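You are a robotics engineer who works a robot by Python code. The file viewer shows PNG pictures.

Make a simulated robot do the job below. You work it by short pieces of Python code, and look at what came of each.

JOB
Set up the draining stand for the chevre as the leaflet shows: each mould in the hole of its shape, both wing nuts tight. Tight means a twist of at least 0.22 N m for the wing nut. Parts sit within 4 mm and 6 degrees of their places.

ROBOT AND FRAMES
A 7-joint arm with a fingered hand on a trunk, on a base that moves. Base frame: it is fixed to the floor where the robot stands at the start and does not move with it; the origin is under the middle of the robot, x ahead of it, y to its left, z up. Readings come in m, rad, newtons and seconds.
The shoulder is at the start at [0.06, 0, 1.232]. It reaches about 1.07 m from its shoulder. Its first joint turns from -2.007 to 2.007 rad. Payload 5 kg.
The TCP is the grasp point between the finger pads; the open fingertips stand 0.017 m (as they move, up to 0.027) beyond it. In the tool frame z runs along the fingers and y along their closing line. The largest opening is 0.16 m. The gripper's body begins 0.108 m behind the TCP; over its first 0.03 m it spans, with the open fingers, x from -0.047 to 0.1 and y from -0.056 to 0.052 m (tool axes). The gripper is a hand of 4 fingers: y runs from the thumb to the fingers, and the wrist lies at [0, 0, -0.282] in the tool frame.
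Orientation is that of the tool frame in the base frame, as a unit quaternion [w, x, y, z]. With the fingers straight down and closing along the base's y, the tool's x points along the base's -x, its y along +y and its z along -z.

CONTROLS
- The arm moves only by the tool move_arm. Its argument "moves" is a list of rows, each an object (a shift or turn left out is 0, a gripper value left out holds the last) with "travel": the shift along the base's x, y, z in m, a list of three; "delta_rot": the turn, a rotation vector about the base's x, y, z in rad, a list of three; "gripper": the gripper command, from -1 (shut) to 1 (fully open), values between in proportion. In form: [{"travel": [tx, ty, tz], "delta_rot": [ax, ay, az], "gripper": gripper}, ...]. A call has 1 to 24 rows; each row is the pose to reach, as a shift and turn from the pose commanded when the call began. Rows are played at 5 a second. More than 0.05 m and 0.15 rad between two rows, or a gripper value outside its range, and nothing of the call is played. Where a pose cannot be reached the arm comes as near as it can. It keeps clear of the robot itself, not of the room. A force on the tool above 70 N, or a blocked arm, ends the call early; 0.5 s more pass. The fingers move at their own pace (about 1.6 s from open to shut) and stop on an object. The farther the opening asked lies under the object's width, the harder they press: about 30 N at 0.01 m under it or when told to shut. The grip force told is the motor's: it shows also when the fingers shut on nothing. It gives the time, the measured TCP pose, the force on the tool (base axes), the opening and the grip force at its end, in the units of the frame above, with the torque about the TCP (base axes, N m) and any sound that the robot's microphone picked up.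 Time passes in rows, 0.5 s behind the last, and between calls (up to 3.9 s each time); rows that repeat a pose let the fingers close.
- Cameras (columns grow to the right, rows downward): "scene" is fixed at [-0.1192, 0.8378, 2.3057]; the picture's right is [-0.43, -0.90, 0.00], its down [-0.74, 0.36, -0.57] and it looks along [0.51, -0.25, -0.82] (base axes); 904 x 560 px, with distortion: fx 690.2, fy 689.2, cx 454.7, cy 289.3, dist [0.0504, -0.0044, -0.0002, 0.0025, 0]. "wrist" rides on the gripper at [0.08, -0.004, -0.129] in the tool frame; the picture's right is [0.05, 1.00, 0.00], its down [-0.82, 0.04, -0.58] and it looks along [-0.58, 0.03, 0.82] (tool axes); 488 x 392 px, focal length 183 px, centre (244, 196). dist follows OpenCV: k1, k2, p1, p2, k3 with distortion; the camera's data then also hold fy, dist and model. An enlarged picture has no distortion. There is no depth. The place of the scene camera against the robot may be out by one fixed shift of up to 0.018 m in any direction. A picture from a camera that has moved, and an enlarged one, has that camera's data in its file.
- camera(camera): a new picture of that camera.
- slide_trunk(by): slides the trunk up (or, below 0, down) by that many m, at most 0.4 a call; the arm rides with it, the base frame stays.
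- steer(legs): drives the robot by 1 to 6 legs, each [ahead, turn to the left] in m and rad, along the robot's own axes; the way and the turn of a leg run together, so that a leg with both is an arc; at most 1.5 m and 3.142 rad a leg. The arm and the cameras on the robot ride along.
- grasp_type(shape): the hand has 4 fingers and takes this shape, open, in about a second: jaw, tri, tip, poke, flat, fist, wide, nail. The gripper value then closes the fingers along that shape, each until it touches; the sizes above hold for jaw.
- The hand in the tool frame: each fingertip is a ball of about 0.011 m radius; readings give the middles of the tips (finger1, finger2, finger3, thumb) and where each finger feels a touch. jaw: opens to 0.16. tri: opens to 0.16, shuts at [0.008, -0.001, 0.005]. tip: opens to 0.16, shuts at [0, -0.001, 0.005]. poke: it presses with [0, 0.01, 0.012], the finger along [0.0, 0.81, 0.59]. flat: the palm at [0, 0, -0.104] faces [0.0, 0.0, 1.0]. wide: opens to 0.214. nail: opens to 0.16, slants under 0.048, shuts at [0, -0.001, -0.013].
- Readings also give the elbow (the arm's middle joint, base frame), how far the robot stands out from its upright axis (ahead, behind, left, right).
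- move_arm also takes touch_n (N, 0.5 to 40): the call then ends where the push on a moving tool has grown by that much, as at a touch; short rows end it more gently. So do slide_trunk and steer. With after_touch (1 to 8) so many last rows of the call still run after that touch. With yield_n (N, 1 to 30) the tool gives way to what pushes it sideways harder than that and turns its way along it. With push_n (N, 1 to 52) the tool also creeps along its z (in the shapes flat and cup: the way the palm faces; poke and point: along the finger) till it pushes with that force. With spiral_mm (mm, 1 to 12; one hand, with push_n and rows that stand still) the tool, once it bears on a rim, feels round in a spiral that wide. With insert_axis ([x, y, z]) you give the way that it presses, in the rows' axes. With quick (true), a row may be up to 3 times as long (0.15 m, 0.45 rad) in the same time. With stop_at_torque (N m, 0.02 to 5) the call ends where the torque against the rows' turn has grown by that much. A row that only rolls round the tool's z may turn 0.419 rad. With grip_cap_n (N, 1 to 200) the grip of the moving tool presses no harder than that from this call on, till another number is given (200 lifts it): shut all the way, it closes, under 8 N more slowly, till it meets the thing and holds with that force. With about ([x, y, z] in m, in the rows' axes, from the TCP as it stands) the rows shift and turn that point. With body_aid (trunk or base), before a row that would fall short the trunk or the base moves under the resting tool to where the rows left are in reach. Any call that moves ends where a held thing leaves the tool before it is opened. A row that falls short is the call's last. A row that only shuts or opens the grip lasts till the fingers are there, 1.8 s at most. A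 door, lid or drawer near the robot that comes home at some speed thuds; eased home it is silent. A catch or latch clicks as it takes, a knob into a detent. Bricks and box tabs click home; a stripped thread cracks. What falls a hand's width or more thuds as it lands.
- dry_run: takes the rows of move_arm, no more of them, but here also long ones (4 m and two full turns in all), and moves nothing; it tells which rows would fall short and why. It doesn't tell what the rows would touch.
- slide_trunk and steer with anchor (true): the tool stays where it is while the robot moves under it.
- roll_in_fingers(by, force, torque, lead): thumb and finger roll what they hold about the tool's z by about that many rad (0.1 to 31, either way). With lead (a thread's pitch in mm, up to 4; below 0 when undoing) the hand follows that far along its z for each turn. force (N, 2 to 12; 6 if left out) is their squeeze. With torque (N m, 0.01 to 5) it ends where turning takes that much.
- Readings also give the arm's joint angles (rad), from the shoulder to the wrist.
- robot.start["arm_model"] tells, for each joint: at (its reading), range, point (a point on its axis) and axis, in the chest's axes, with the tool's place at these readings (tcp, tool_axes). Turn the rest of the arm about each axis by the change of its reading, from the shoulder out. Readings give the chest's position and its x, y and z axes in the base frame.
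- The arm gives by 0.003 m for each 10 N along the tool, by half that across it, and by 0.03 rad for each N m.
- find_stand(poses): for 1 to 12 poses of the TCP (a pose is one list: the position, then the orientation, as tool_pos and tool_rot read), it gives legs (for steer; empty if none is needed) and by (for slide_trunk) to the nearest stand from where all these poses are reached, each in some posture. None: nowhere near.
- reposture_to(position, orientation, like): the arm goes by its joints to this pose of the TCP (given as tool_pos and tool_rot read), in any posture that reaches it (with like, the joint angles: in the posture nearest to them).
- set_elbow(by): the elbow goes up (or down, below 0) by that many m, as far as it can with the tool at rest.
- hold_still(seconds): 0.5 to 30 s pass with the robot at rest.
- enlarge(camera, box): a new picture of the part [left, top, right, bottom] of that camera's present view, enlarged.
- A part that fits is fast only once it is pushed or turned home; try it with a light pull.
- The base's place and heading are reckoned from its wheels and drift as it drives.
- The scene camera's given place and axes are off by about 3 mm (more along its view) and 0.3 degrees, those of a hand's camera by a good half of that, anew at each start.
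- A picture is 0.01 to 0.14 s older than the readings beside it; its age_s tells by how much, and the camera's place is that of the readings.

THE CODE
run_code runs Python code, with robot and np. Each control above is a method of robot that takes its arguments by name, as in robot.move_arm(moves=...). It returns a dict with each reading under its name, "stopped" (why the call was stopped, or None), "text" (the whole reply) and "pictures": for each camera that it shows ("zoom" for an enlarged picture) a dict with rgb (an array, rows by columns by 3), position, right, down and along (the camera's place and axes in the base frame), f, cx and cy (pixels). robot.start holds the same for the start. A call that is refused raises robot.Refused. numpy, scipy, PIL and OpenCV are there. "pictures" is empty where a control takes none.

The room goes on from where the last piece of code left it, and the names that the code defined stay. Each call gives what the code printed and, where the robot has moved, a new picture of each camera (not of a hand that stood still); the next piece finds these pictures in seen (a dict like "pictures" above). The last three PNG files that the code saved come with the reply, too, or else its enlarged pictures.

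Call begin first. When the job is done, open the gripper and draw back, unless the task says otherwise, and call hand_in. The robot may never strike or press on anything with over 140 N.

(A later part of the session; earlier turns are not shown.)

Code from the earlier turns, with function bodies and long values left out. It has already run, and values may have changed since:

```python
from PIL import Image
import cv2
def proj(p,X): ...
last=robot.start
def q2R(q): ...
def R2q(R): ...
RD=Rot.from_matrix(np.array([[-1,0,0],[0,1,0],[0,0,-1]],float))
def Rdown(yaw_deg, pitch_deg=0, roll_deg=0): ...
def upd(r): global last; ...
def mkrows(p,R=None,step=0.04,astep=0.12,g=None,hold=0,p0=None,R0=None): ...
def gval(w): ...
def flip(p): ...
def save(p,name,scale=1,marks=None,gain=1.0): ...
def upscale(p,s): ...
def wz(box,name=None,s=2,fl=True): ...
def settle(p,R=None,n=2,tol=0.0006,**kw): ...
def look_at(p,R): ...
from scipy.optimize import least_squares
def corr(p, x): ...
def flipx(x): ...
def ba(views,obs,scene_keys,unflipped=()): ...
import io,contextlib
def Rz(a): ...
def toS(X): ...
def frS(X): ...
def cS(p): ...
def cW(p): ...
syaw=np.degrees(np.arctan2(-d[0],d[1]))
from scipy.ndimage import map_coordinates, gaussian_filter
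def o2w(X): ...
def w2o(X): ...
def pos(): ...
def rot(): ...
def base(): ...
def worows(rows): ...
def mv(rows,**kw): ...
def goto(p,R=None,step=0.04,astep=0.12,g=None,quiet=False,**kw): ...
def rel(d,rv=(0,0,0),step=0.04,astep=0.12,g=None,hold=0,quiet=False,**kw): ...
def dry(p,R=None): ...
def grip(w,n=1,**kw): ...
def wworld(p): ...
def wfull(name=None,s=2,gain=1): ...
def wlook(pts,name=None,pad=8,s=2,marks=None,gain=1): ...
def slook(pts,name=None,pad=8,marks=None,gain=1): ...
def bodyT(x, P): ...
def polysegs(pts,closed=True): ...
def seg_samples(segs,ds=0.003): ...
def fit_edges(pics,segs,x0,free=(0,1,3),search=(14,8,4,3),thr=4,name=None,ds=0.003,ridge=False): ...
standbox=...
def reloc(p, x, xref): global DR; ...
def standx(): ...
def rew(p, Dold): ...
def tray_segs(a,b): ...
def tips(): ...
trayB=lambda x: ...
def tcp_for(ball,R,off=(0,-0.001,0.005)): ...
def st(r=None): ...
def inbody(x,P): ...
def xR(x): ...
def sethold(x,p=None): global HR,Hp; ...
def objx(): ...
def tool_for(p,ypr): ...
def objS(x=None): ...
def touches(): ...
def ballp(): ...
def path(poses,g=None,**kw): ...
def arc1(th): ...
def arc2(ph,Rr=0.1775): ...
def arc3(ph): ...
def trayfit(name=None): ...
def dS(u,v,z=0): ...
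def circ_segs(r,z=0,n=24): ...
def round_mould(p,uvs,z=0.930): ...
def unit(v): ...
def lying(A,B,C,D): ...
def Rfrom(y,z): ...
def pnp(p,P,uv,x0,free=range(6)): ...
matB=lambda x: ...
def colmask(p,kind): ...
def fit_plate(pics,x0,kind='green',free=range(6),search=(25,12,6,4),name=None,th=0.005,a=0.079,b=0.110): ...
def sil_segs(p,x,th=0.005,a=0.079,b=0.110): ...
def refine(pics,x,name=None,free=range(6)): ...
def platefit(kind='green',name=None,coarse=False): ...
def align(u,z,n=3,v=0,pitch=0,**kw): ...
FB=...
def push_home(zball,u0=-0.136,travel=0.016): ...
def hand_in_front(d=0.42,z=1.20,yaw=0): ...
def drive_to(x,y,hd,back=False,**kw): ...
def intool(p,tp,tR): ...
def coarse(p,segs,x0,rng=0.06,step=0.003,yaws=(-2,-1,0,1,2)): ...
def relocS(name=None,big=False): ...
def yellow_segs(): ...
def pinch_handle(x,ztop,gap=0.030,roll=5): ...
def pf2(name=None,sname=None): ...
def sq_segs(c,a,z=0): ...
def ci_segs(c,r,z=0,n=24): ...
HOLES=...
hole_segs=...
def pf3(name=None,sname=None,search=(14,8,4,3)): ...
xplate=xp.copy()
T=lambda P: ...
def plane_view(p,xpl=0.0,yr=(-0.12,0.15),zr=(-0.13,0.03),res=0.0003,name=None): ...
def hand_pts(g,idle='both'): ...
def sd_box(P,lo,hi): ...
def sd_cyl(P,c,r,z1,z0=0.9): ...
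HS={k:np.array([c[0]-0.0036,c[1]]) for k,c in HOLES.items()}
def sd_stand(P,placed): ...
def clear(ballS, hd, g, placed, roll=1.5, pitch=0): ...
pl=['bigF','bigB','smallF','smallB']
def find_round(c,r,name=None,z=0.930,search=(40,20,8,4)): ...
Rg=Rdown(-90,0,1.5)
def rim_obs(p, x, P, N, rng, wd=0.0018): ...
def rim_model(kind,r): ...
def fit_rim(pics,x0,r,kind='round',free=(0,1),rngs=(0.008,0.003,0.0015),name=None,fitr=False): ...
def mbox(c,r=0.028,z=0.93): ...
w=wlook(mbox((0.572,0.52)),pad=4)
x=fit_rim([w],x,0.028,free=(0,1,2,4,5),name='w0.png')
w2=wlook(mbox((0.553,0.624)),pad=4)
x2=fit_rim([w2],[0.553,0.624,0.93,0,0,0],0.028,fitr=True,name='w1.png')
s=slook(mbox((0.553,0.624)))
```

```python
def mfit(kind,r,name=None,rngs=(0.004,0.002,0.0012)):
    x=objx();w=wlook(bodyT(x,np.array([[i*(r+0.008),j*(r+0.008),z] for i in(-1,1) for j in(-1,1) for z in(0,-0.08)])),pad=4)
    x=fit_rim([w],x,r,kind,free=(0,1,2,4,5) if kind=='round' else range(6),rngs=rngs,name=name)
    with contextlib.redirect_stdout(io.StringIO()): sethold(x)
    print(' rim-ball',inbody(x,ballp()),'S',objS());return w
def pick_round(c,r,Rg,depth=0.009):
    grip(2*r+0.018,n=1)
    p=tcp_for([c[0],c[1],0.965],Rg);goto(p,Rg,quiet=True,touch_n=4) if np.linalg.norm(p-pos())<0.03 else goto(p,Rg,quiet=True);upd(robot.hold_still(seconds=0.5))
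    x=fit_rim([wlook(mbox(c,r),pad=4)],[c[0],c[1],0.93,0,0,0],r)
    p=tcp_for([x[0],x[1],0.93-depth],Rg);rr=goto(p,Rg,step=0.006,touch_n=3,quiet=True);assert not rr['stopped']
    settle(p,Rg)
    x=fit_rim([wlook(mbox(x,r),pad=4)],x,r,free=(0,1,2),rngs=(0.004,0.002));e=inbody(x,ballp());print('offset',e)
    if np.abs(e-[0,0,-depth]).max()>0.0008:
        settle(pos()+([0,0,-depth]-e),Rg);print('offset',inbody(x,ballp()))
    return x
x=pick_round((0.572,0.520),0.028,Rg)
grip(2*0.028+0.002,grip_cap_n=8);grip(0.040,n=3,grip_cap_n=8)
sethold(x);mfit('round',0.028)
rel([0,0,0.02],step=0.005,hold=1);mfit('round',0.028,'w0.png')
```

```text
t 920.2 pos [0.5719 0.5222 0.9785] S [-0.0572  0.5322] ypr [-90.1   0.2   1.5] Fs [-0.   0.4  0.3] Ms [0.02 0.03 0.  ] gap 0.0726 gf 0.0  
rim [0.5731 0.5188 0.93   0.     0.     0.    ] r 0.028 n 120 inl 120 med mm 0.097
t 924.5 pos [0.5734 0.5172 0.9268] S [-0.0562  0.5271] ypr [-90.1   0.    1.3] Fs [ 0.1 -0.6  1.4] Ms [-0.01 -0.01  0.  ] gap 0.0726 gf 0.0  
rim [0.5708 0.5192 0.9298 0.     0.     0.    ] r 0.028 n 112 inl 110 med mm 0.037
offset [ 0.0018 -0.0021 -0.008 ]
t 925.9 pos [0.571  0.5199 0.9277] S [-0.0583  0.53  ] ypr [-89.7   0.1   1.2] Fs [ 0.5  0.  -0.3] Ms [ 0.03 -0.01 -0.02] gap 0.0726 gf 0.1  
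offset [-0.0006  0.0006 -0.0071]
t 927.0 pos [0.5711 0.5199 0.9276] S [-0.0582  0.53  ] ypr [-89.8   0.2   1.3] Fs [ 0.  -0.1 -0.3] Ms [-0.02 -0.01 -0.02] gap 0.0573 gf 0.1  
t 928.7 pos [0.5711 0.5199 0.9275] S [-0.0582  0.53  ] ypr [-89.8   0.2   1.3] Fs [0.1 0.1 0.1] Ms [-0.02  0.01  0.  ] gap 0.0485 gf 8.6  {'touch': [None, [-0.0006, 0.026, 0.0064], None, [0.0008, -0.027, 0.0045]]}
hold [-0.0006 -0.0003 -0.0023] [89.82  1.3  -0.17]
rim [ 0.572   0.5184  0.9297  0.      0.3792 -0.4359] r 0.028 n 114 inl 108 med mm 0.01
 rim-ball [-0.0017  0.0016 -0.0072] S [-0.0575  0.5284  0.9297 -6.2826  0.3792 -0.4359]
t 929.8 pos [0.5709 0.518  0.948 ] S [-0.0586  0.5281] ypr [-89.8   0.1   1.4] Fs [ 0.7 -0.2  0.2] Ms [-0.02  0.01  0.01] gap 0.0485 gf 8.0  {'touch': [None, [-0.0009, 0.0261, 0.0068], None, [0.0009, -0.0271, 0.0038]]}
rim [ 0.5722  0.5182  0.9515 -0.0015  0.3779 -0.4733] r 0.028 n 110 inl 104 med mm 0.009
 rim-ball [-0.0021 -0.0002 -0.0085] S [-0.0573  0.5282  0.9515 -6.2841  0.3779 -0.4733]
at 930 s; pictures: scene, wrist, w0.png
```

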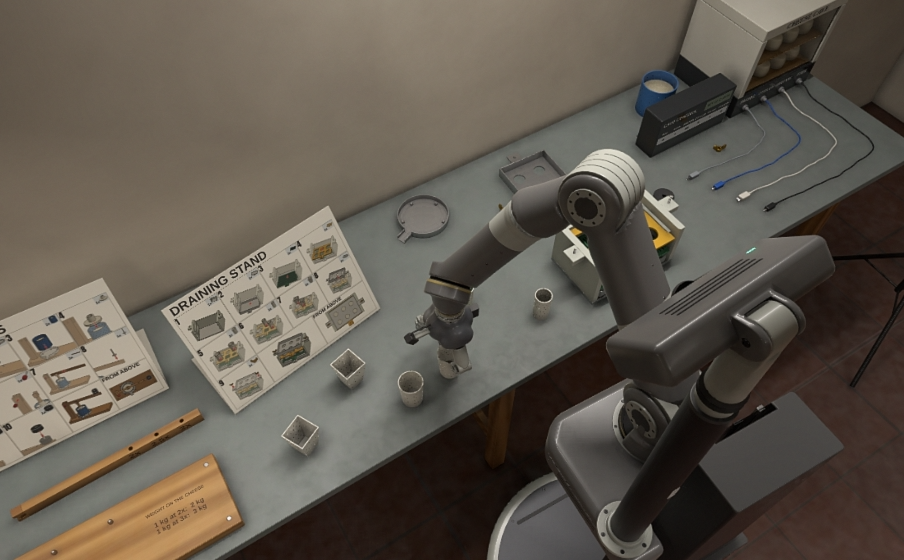

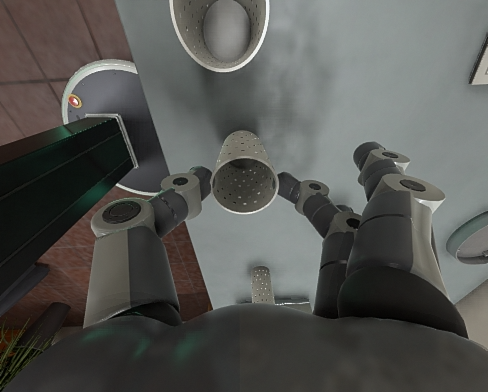

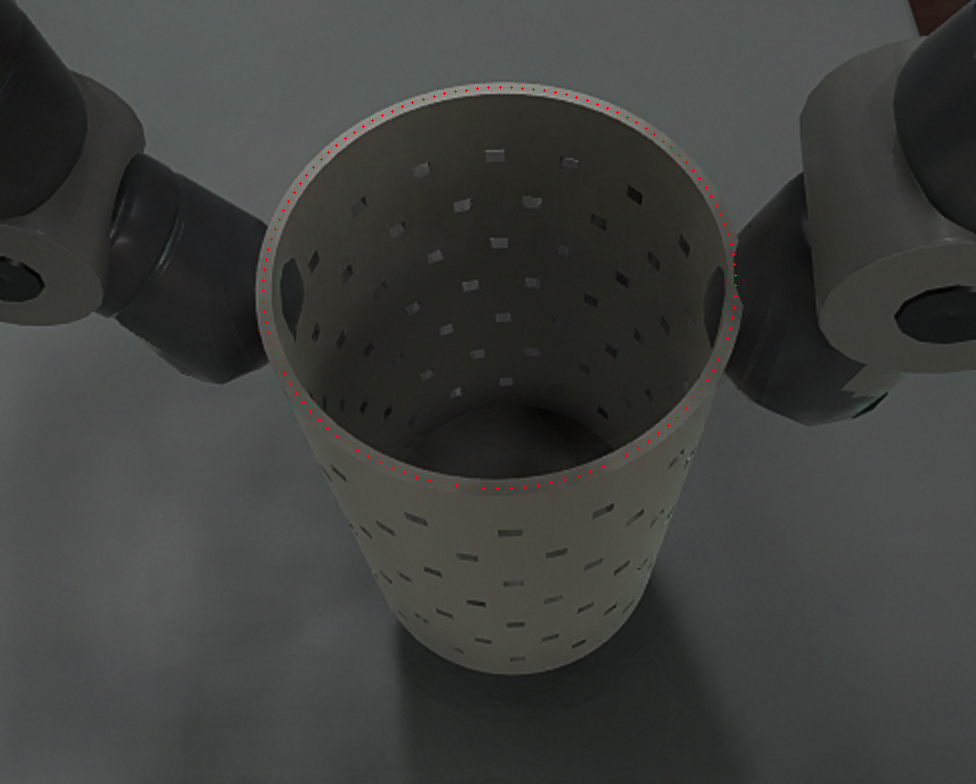

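```python
def hand_yaw(): return (rot()*RD.inv()).as_euler('ZYX',degrees=True)[0]
def plate_rim(kind,r,k,name=None):
    x=objx();c=frS(np.r_[HS[k],0.9563])
    w=wlook(list(bodyT(xplate,np.array([[i*0.079,j*0.11,0] for i in(-1,1) for j in(-1,1)])))+[x[:3]+[0,0,0.01]],pad=4)
    with contextlib.redirect_stdout(io.StringIO()) as f:
        xp=fit_edges([w],FB+hole_segs,xplate,search=(12,8,4,3),name=name,ds=0.002)
    print(f.getvalue().strip(),objS(xp)[[0,1,3]])
    mfit(kind,r)
    x=objx();hole=bodyT(xp,np.array([HOLES[k][0],HOLES[k][1],0]))
    b=bodyT(x,np.array([0,0,-0.08]));print('bottom-hole',Rz(-syaw).apply(b-hole),'top-hole',Rz(-syaw).apply(x[:3]-hole))
    return hole,xp,w
goto(pos()+[0,0,0.17],step=0.02,quiet=True)
yw=objx()[3]+((syaw-5-90)-hand_yaw())
p,R=tool_for(frS(np.r_[HS['bigF'],1.12]),[yw,0,0]);goto(p,R,step=0.025,quiet=True)
mfit('round',0.028)
p,R=tool_for(frS(np.r_[HS['bigF'],1.05]),[yw,0,0]);goto(p,R,step=0.01,quiet=True,touch_n=3);settle(p,R)
hole,xp,w=plate_rim('round',0.028,'bigF','w0.png')
slook(standbox,'s0.png')
```

```text
rim [ 0.6415  0.0648  1.1209  1.3014 -0.0091 -0.3672] r 0.028 n 96 inl 83 med mm 0.012
 rim-ball [ 0.0001  0.0005 -0.0092] S [-0.0381  0.0699  1.1209 -4.9812 -0.0091 -0.3672]
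t 940.6 pos [0.6428 0.0639 1.0461] S [-0.0369  0.0689] ypr [-88.7   1.    1.6] Fs [ 0.3  0.4 -0.3] Ms [0.   0.01 0.02] gap 0.0484 gf 8.2  {'touch': [None, [-0.0015, 0.027, 0.0066], None, [0.0006, -0.0262, 0.0038]]}
fit [ 0.6813 -0.0018  0.9563  6.1642  0.      0.    ] n 416 of 644 inl 249 med 1.2 [-0.0059 -0.0006 -0.1184]
rim [0.6406 0.0643 1.0491 1.148  0.2653 0.3404] r 0.028 n 92 inl 66 med mm 0.049
 rim-ball [ 0.0013 -0.0004 -0.008 ] S [-0.039   0.0696  1.0491 -5.1346  0.2653  0.3404]
bottom-hole [0.0004 0.0026 0.0128] top-hole [0.0007 0.0021 0.0928]
at 941 s; pictures: scene, wrist, w0.png, s0.png
```

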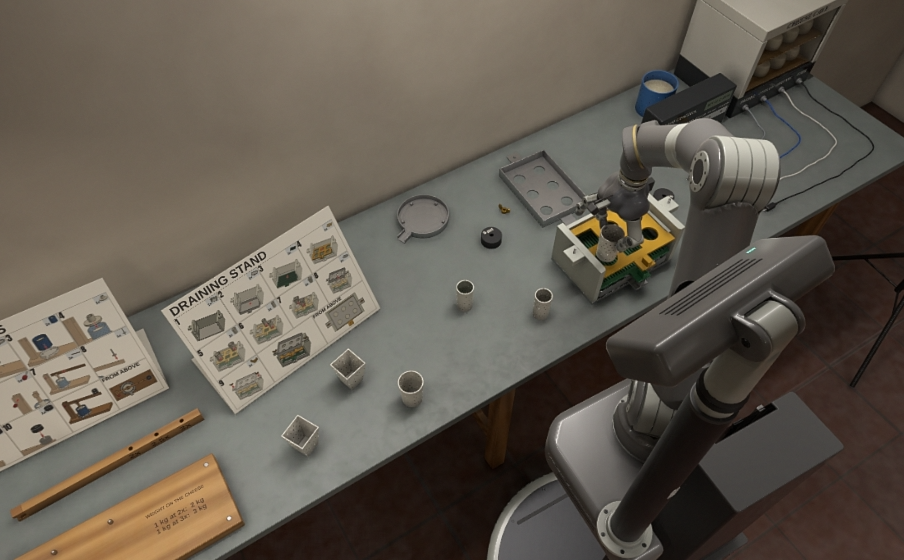

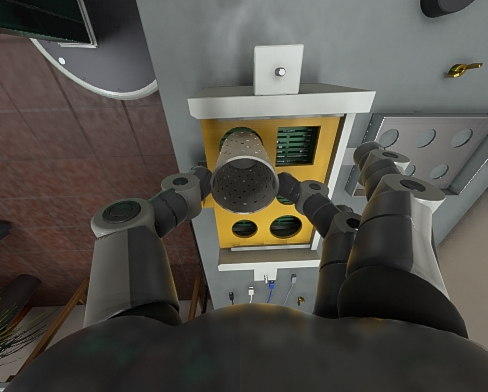

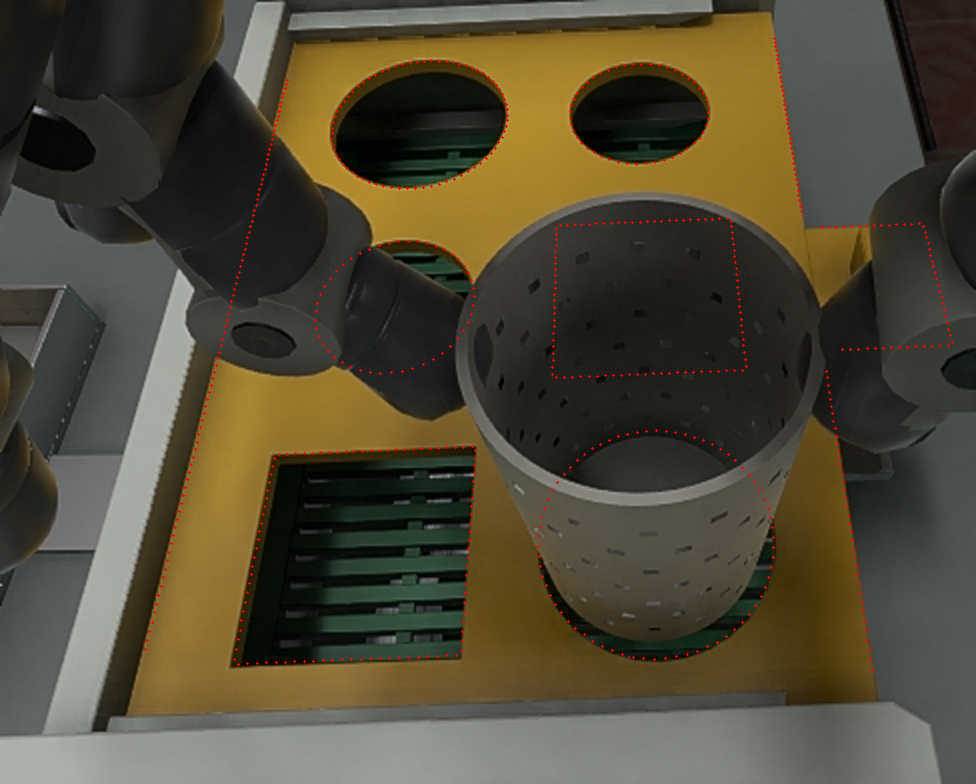

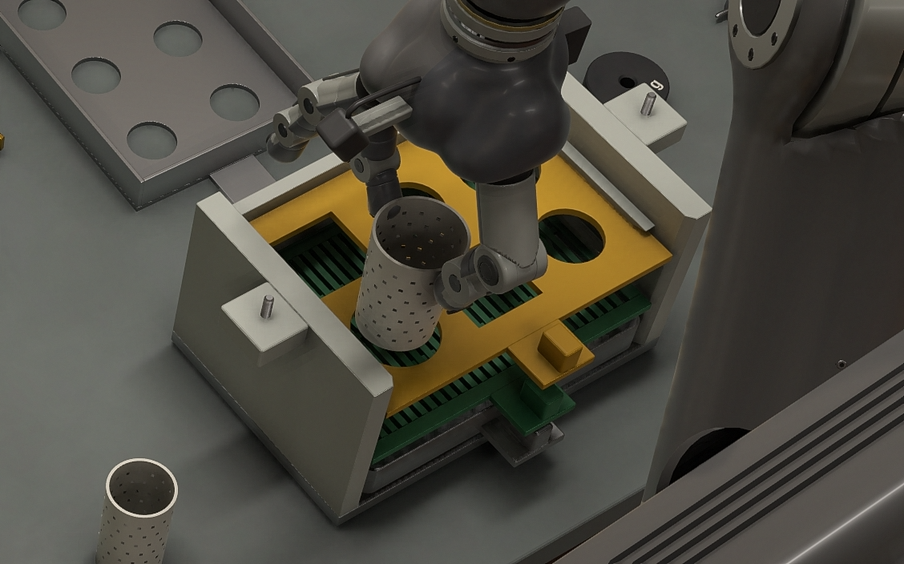

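```python
def correct(hole):
    x=objx();m=bodyT(x,np.array([0,0,-0.05]));d=hole-m;d[2]=0
    settle(pos()+d,rot(),tol=0.0005)
correct(hole)
r=rel([0,0,-0.035],step=0.004,touch_n=2.5)
hole,xp,w=plate_rim('round',0.028,'bigF','w0.png')
```

```text
t 941.6 pos [0.6447 0.0599 1.045 ] S [-0.0355  0.0647] ypr [-88.7   1.    1.6] Fs [ 0.3 -1.  -0.8] Ms [-0.02 -0.01  0.04] gap 0.0484 gf 8.1  {'touch': [None, [-0.0006, 0.0269, 0.0058], None, [0.0008, -0.0275, 0.0042]]}
t 943.8 pos [0.6433 0.0597 1.0097] S [-0.0369  0.0647] ypr [-88.7   1.2   1.7] Fs [-1.  -0.5 -0.6] Ms [ 0.01 -0.    0.01] gap 0.0484 gf 8.0  {'touch': [None, [-0.0006, 0.0262, 0.0055], None, [0.0018, -0.0271, 0.004]]}
fit [ 0.6822 -0.0034  0.9563  6.1055  0.      0.    ] n 461 of 644 inl 321 med 0.9 [-0.0051 -0.0023 -0.1771]
rim [0.6425 0.0584 1.0126 1.1517 0.1372 1.2775] r 0.028 n 97 inl 74 med mm 0.017
 rim-ball [-0.0001  0.0012 -0.008 ] S [-0.0378  0.0635  1.0126 -5.1309  0.1372  1.2775]
bottom-hole [ 0.0011 -0.0005 -0.0236] top-hole [ 0.0012 -0.0023  0.0563]
at 944 s; pictures: scene, wrist, w0.png
```

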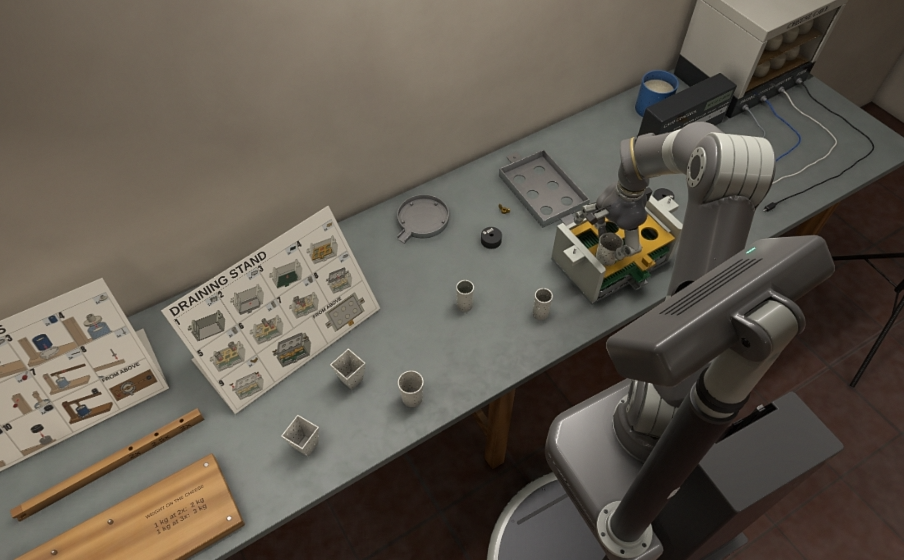

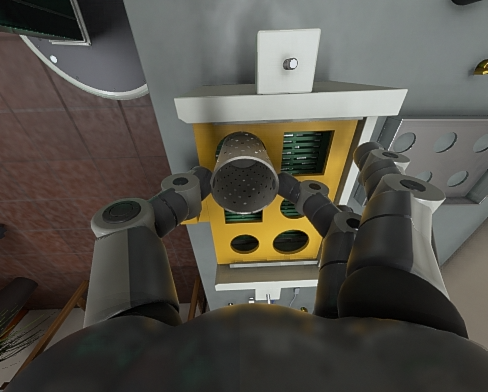

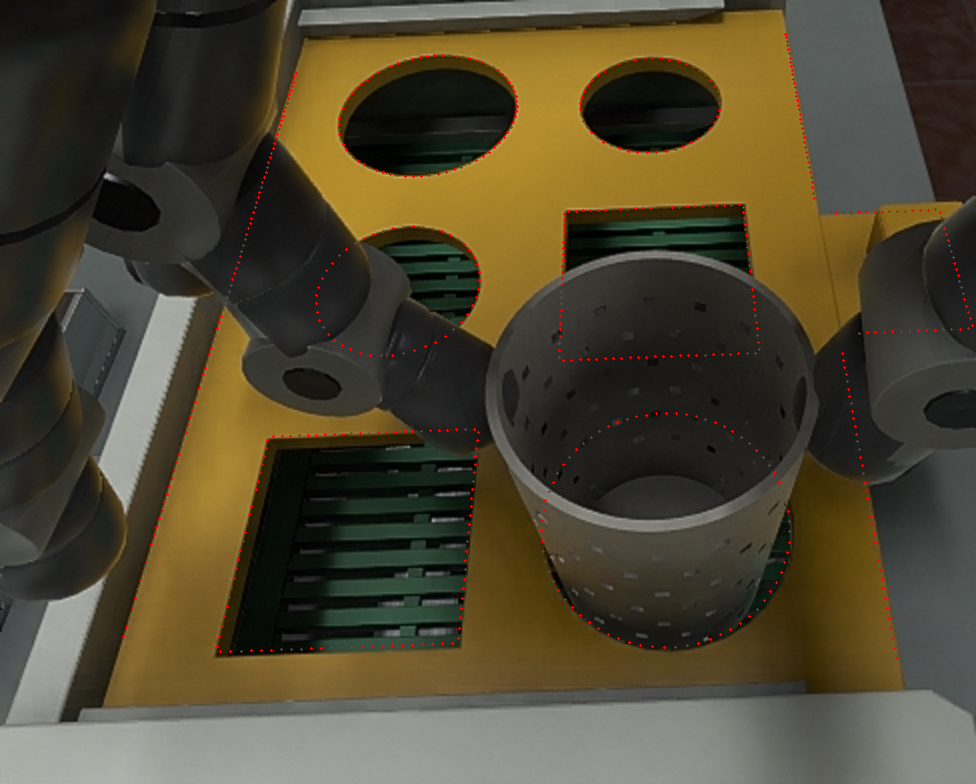

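```python
r=rel(dS(-0.001,0.001,-0.022),step=0.002,touch_n=3);print(objS(),toS(tips()))
mfit('round',0.028)
def release(w,up=0.06):
    grip(w,n=3);r=rel([0,0,0.02],step=0.004,touch_n=3,quiet=True);assert not r['stopped'];rel([0,0,up-0.02],step=0.015,quiet=True)
release(0.066)
w=wlook(mbox(frS(np.r_[HS['bigF'],0]),z=0.9885),pad=4)
x=fit_rim([w],np.r_[frS(np.r_[HS['bigF'],0.9885]),0,0,0],0.028,free=(0,1,2,4,5),name='w0.png');print(objS(x))
slook(standbox,'s0.png')
```

```text
t 946.6 pos [0.643  0.0618 0.9888] S [-0.037   0.0668] ypr [-88.7   1.2   1.7] Fs [-1.   1.3  0.2] Ms [ 0.02 -0.    0.  ] gap 0.0484 gf 8.0  {'touch': [None, [-0.0011, 0.0257, 0.0064], None, [0.0013, -0.0272, 0.0041]]}
[-0.0378  0.0656  0.9917 -5.1309  0.1372  1.2775] [[ 0.0597  0.0883  0.9871]
 [-0.0027  0.0641  0.9834]
 [ 0.0538  0.0301  0.987 ]
 [-0.0734  0.0697  0.984 ]]
rim [0.6435 0.0611 0.9924 1.1517 0.0021 1.5377] r 0.028 n 92 inl 81 med mm 0.025
 rim-ball [-0.0014  0.0006 -0.0087] S [-0.0365  0.066   0.9924 -5.1309  0.0021  1.5377]
t 948.5 pos [0.643  0.0617 0.9889] S [-0.037   0.0667] ypr [-88.5   1.    1.7] Fs [-0.2 -0.  -0. ] Ms [ 0.01 -0.02  0.  ] gap 0.0652 gf 0.1  
rim [ 0.6425  0.0623  0.99    0.     -0.0916 -0.0934] r 0.028 n 120 inl 120 med mm 0.004
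[-0.0374  0.0673  0.99   -6.2826 -0.0916 -0.0934]
at 951 s; pictures: scene, wrist, w0.png, s0.png
```

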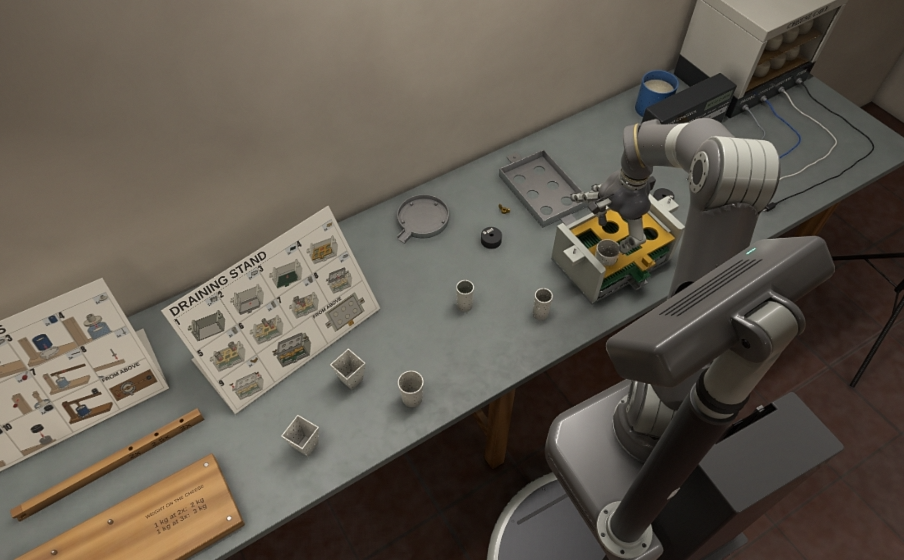

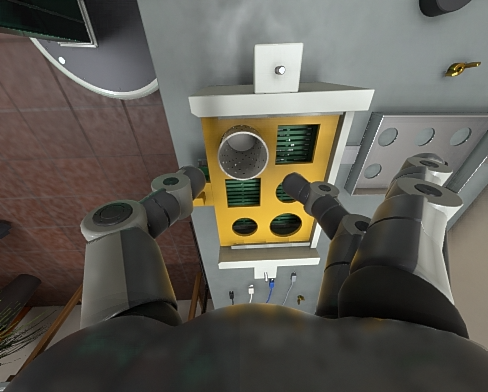

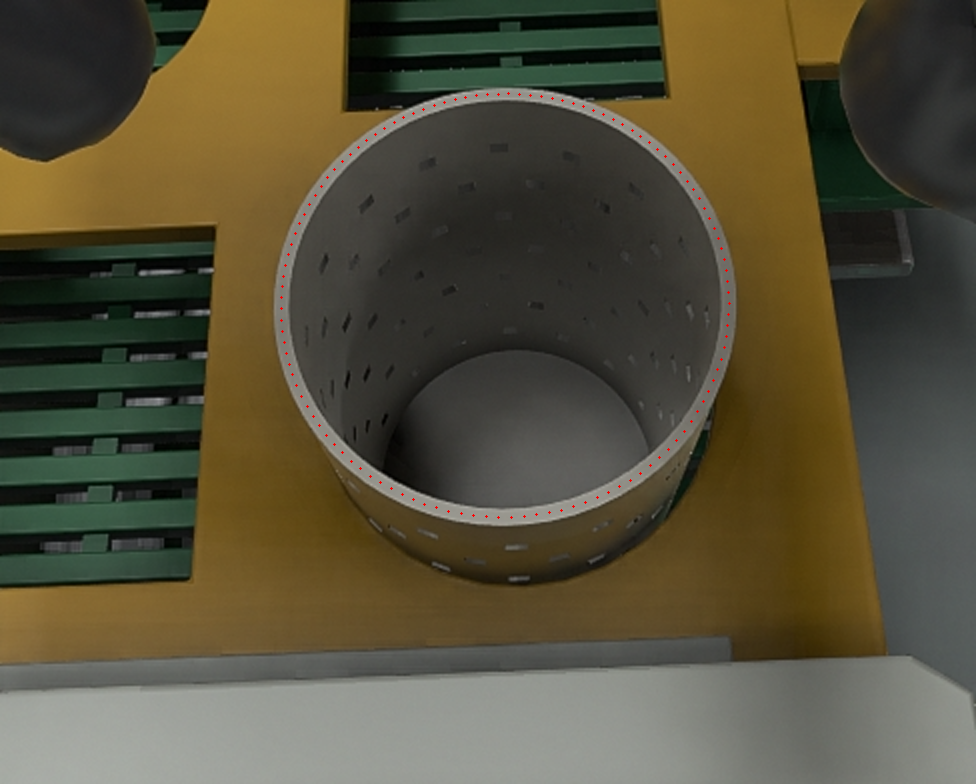

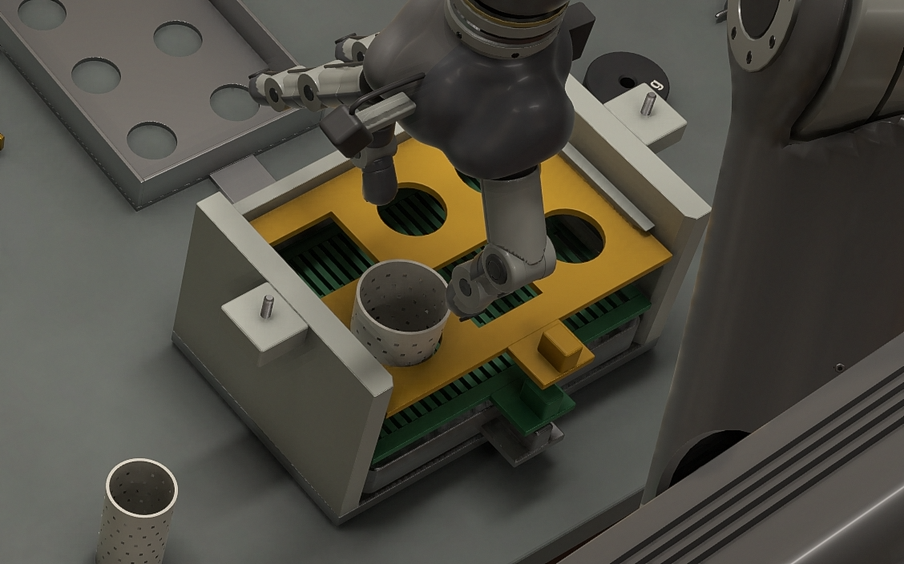

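```python
goto(np.r_[pos()[:2],1.09],quiet=True)
Rg=Rdown(-90,0,1.5)
goto(tcp_for([0.553,0.624,1.07],Rg),Rg,quiet=True)
x=pick_round((0.553,0.624),0.028,Rg,depth=0.009)
grip(2*0.028+0.002,grip_cap_n=8);grip(0.040,n=3,grip_cap_n=8)
sethold(x);mfit('round',0.028)
rel([0,0,0.02],step=0.005,hold=1);mfit('round',0.028,'w0.png')
```

```text
t 955.9 pos [0.5513 0.6213 1.0776] S [-0.0668  0.633 ] ypr [-90.1   0.    1.5] Fs [-0.1 -0.3  0.1] Ms [-0.01  0.01 -0.03] gap 0.0727 gf 0.0  
rim [0.5507 0.6233 0.93   0.     0.     0.    ] r 0.028 n 120 inl 120 med mm 0.006
t 960.6 pos [0.5531 0.624  0.9246] S [-0.0648  0.6355] ypr [-90.1  -0.2   1.3] Fs [ 0.4 -0.3 -0.6] Ms [-0.02  0.02 -0.01] gap 0.0732 gf 0.0  
rim [0.5521 0.6225 0.9302 0.     0.     0.    ] r 0.028 n 120 inl 120 med mm 0.019
offset [ 0.0001  0.0015 -0.0107]
t 961.6 pos [0.5547 0.6234 0.9271] S [-0.0632  0.6347] ypr [-90.1   0.2   1.5] Fs [0.  0.1 0.8] Ms [ 0.03  0.03 -0.03] gap 0.0732 gf 0.0  
offset [ 0.0017  0.0009 -0.0082]
t 962.9 pos [0.5544 0.6232 0.9271] S [-0.0635  0.6345] ypr [-90.1   0.2   1.5] Fs [-0.3 -0.1 -0. ] Ms [-0.02 -0.01  0.02] gap 0.0588 gf 0.0  
t 964.6 pos [0.5544 0.6233 0.927 ] S [-0.0635  0.6346] ypr [-90.1   0.2   1.5] Fs [0.  0.1 0.1] Ms [-0.02  0.    0.04] gap 0.0495 gf 8.3  {'touch': [None, [0.0, 0.0269, 0.0049], None, [0.0002, -0.0271, 0.0033]]}
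hold [-0.0008 -0.0022 -0.0033] [90.14  1.46 -0.16]
rim [ 0.5535  0.6238  0.9304  0.      0.3436 -0.2895] r 0.028 n 120 inl 116 med mm 0.005
 rim-ball [ 0.0001 -0.0004 -0.0084] S [-0.0644  0.6352  0.9304 -6.2826  0.3436 -0.2895]
t 965.9 pos [0.5543 0.6233 0.9449] S [-0.0636  0.6346] ypr [-90.1   0.2   1.5] Fs [-0.6 -0.   0.2] Ms [-0.03  0.03 -0.02] gap 0.0495 gf 8.4  {'touch': [None, [0.0003, 0.0259, 0.0052], None, [-0.0002, -0.0266, 0.0039]]}
rim [ 0.5539  0.6228  0.9468 -0.      0.3585 -0.441 ] r 0.028 n 120 inl 116 med mm 0.005
 rim-ball [-0.0004  0.0005 -0.007 ] S [-0.0641  0.6342  0.9468 -6.2826  0.3585 -0.441 ]
at 966 s; pictures: scene, wrist, w0.png
```

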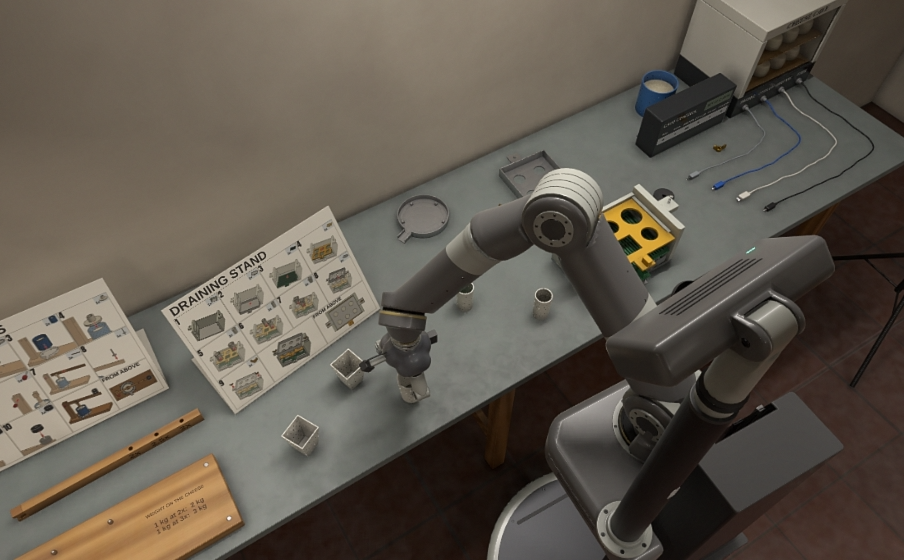

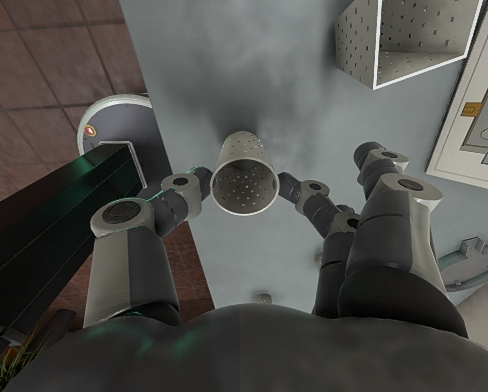

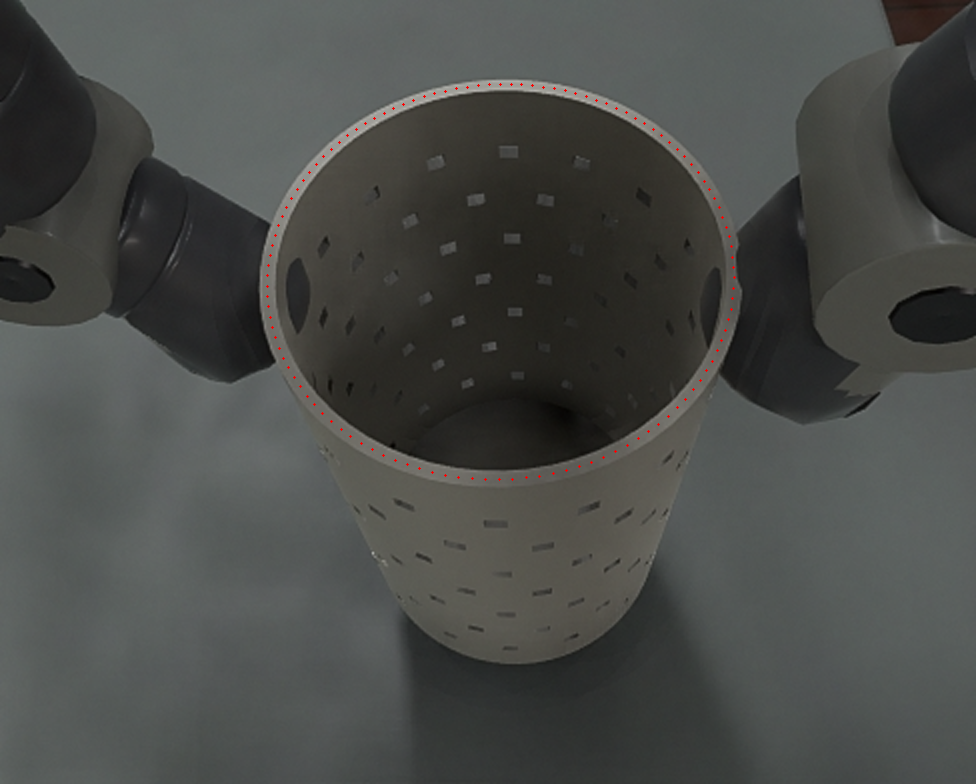

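```python
def carry_to(kind,r,k,hd,yw=None):
    goto(np.r_[pos()[:2],1.118],step=0.02,quiet=True)
    if yw is None: yw=objx()[3]+((syaw+hd-90)-hand_yaw())
    p,R=tool_for(frS(np.r_[HS[k],1.12]),[yw,0,0]);goto(p,R,step=0.025,astep=0.1,quiet=True);st()
    mfit(kind,r)
    p,R=tool_for(frS(np.r_[HS[k],1.05]),[yw,0,0]);rr=goto(p,R,step=0.008,quiet=True,touch_n=3);settle(p,R)
    return plate_rim(kind,r,k,'w0.png')
hole,xp,w=carry_to('round',0.028,'bigB',30)
def correct(hole,gain=0.6):
    x=objx();m=bodyT(x,np.array([0,0,-0.05]));d=hole-m;d[2]=0;print('corr',Rz(-syaw).apply(d));return d*gain
d=correct(hole,0.8)
slook(standbox,'s0.png')
```

```text
t 974.8 pos [ 0.7247 -0.0641  1.1188] S [ 0.0305 -0.0672] ypr [-53.4   1.1   1.9] Fs [-0.2  0.3  0. ] Ms [ 0.03  0.01 -0.01] gap 0.0491 gf 7.7  {'touch': [None, [-0.0001, 0.0257, 0.0057], None, [0.0003, -0.0262, 0.0034]]}
rim [ 0.7249 -0.0634  1.1221 36.6947 -0.0594  0.2443] r 0.028 n 74 inl 61 med mm 0.033
 rim-ball [-0.0014 -0.0004 -0.0083] S [ 0.0308 -0.0666  1.1221 30.4121 -0.0594  0.2443]
t 979.1 pos [ 0.7253 -0.0659  1.0491] S [ 0.0309 -0.0691] ypr [-53.5   0.3   1.6] Fs [-0.3  0.  -0.5] Ms [ 0.02  0.02 -0.02] gap 0.0491 gf 7.6  {'touch': [None, [-0.0007, 0.0262, 0.0046], None, [0.0001, -0.0272, 0.0039]]}
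fit [ 0.6838 -0.0015  0.9563  5.9659  0.      0.    ] n 441 of 644 inl 420 med 0.41 [-0.0033 -0.0006 -0.3167]
rim [ 0.7257 -0.0664  1.0525 36.6834  0.198  -0.5253] r 0.028 n 79 inl 72 med mm 0.01
 rim-ball [-0.0009  0.0008 -0.0084] S [ 0.0313 -0.0697  1.0525 30.4008  0.198  -0.5253]
bottom-hole [ 0.0011 -0.0017  0.0162] top-hole [ 0.001  -0.0009  0.0962]
corr [-0.0011  0.0014  0.    ]
at 979 s; pictures: scene, wrist, w0.png, s0.png
```

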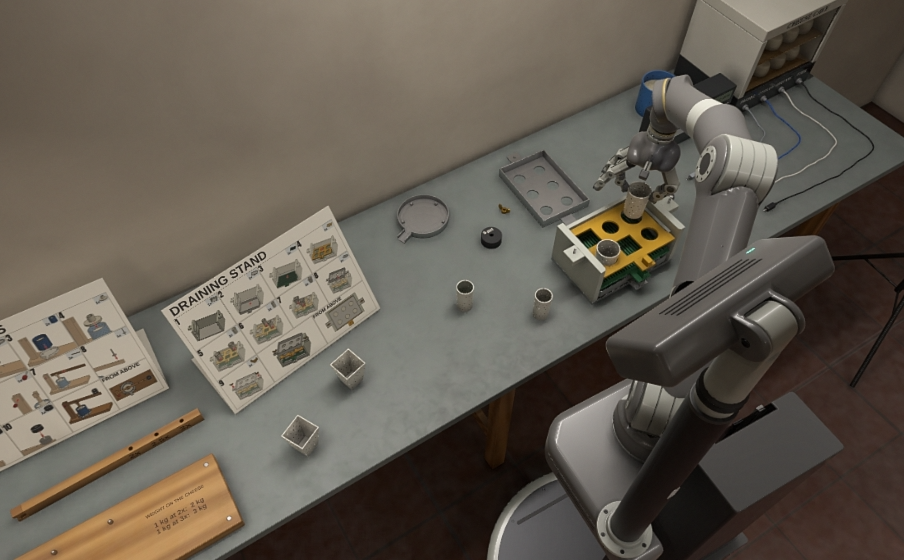

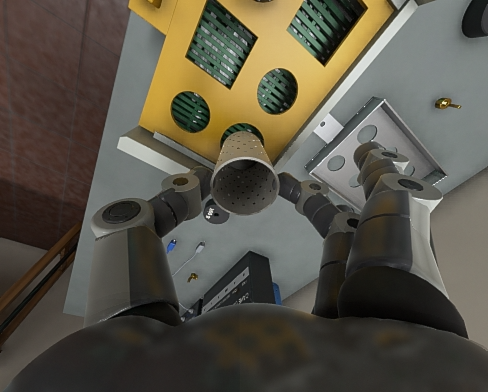

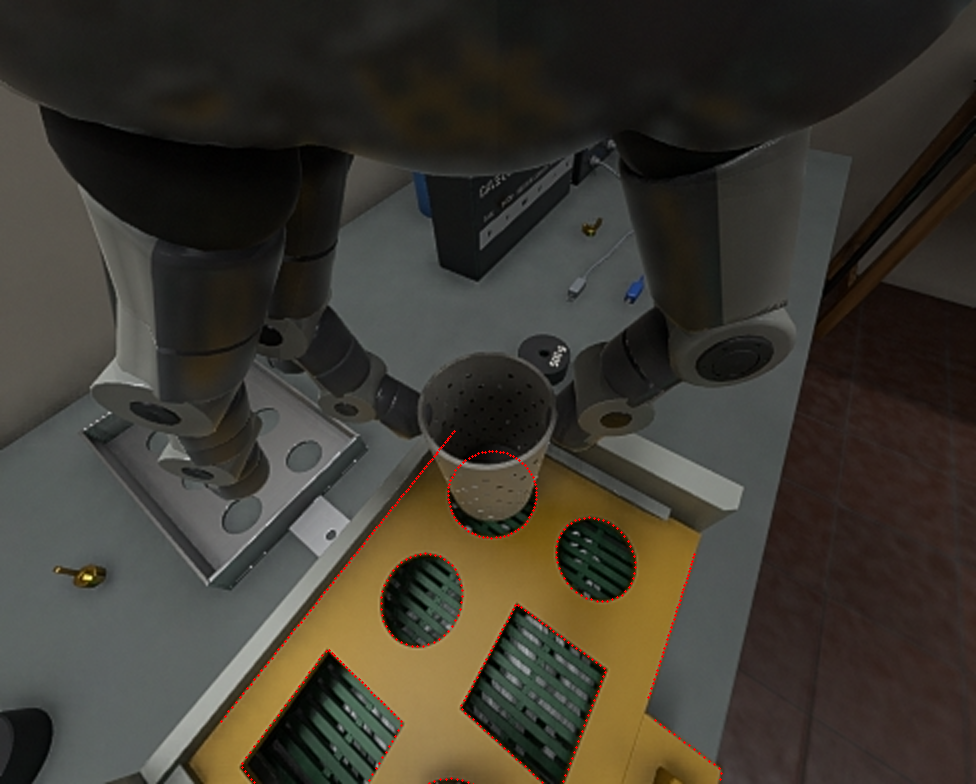

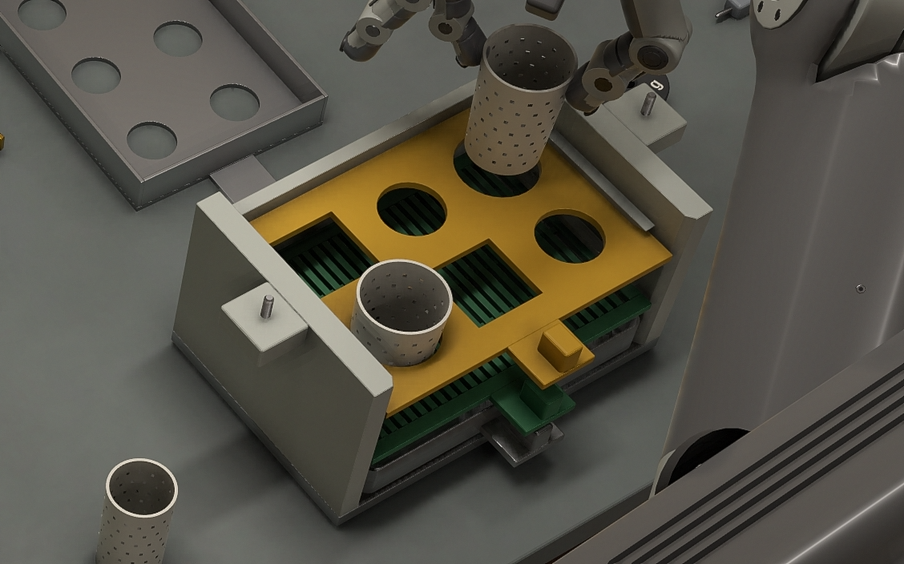

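```python
r=rel(d+[0,0,-0.012],step=0.004,touch_n=2.5,quiet=True)
r=rel([0,0,-0.028],step=0.004,touch_n=2.5)
hole,xp,w=plate_rim('round',0.028,'bigB','w0.png')
d=correct(hole,0.8)
print([ (zb,clear(np.r_[toS(ballp())[:2],zb],30,0.062,['bigF'])) for zb in(0.982,0.984,0.986)])
```

```text
t 982.3 pos [ 0.7237 -0.0648  1.0077] S [ 0.0294 -0.0678] ypr [-53.6   0.4   1.6] Fs [-0.  -1.2  0. ] Ms [ 0.02 -0.03  0.02] gap 0.0491 gf 7.4  {'touch': [None, [-0.0002, 0.0256, 0.0045], None, [0.0003, -0.0268, 0.0041]]}
fit [ 0.6827 -0.001   0.9563  5.8675  0.      0.    ] n 400 of 644 inl 310 med 0.88 [-0.0043  0.0001 -0.415 ]
rim [ 0.724  -0.0651  1.0131 36.5832  0.0879 -0.0937] r 0.028 n 103 inl 86 med mm 0.039
 rim-ball [-0.0009  0.0005 -0.0104] S [ 0.0297 -0.0682  1.0131 30.3006  0.0879 -0.0937]
bottom-hole [ 0.0005 -0.0003 -0.0232] top-hole [ 0.0005 -0.0001  0.0568]
corr [-0.0005  0.0002  0.    ]
[(0.982, (4.8, 'wallR')), (0.984, (5.5, 'wallR')), (0.986, (6.5, 'wallR'))]
at 982 s; pictures: scene, wrist, w0.png
```

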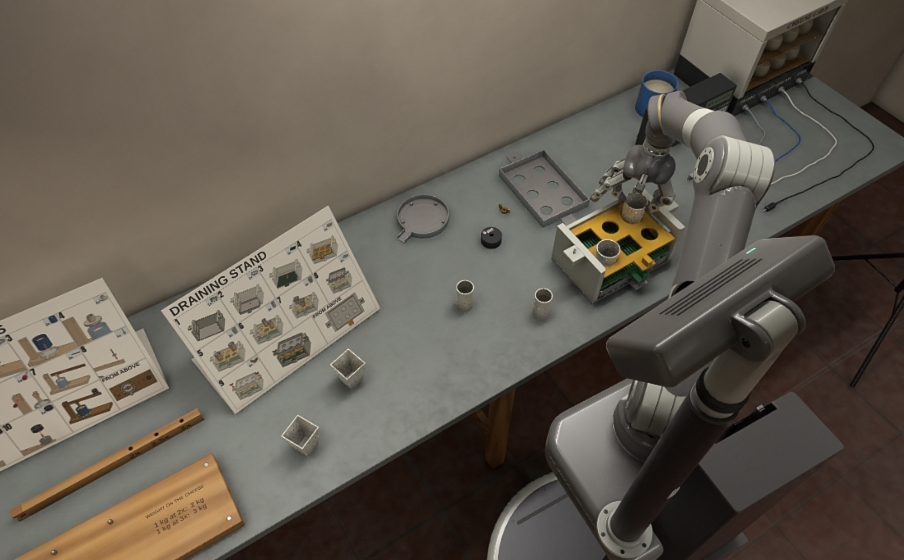

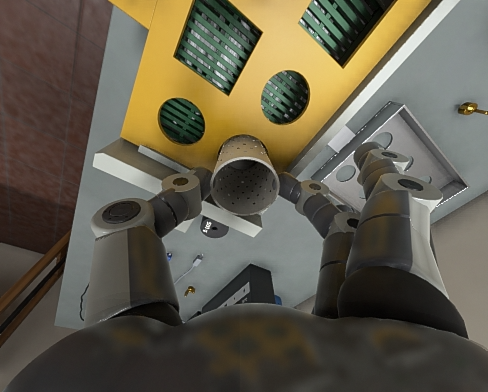

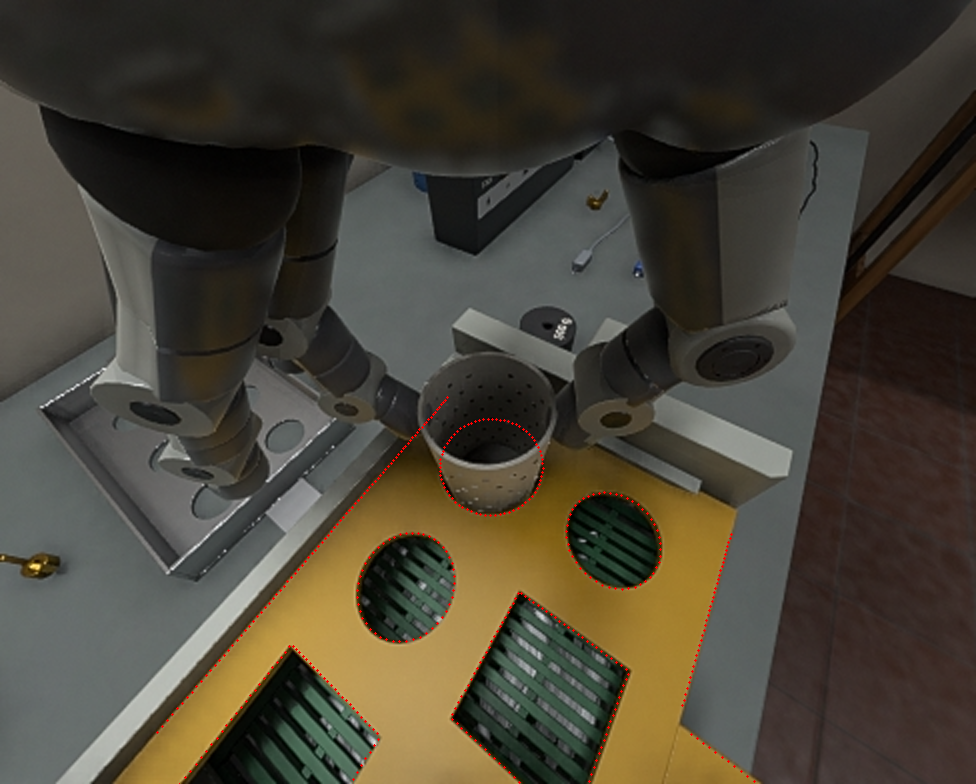

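```python
r=rel(d+[0,0,0.982-ballp()[2]],step=0.002,touch_n=3);print(objS())
release(0.062)
def check_mould(k,kind,r,name=None):
    c=frS(np.r_[HS[k],0.9893]);w=wlook(mbox(c,z=0.9885),pad=4)
    x=fit_rim([w],np.r_[c,syaw,0,0],r,kind,free=(0,1,2,4,5) if kind=='round' else range(6),name=name);print(k,objS(x),'off',objS(x)[:2]-HS[k]);return x
x=check_mould('bigB','round',0.028,'w0.png')
slook(standbox,'s0.png')
```

```text
t 984.8 pos [ 0.7237 -0.0656  0.9866] S [ 0.0293 -0.0686] ypr [-53.6   0.4   1.6] Fs [-0.6  0.2 -0.1] Ms [-0.   -0.02 -0.04] gap 0.0491 gf 8.1  {'touch': [None, [0.0003, 0.0261, 0.0049], None, [0.0001, -0.027, 0.0039]]}
[ 0.0296 -0.069   0.992  30.3006  0.0879 -0.0937]
t 986.5 pos [ 0.7238 -0.0656  0.9871] S [ 0.0294 -0.0686] ypr [-53.5   0.3   1.5] Fs [ 0.1 -0.  -0.1] Ms [ 0.06  0.04 -0.01] gap 0.0611 gf 0.0  
rim [ 0.7244 -0.0661  0.9888  6.2826  0.0188 -0.1657] r 0.028 n 120 inl 120 med mm 0.006
bigB [ 0.03   -0.0692  0.9888  0.      0.0188 -0.1657] off [-0.0004 -0.0012]
at 989 s; pictures: scene, wrist, w0.png, s0.png
```

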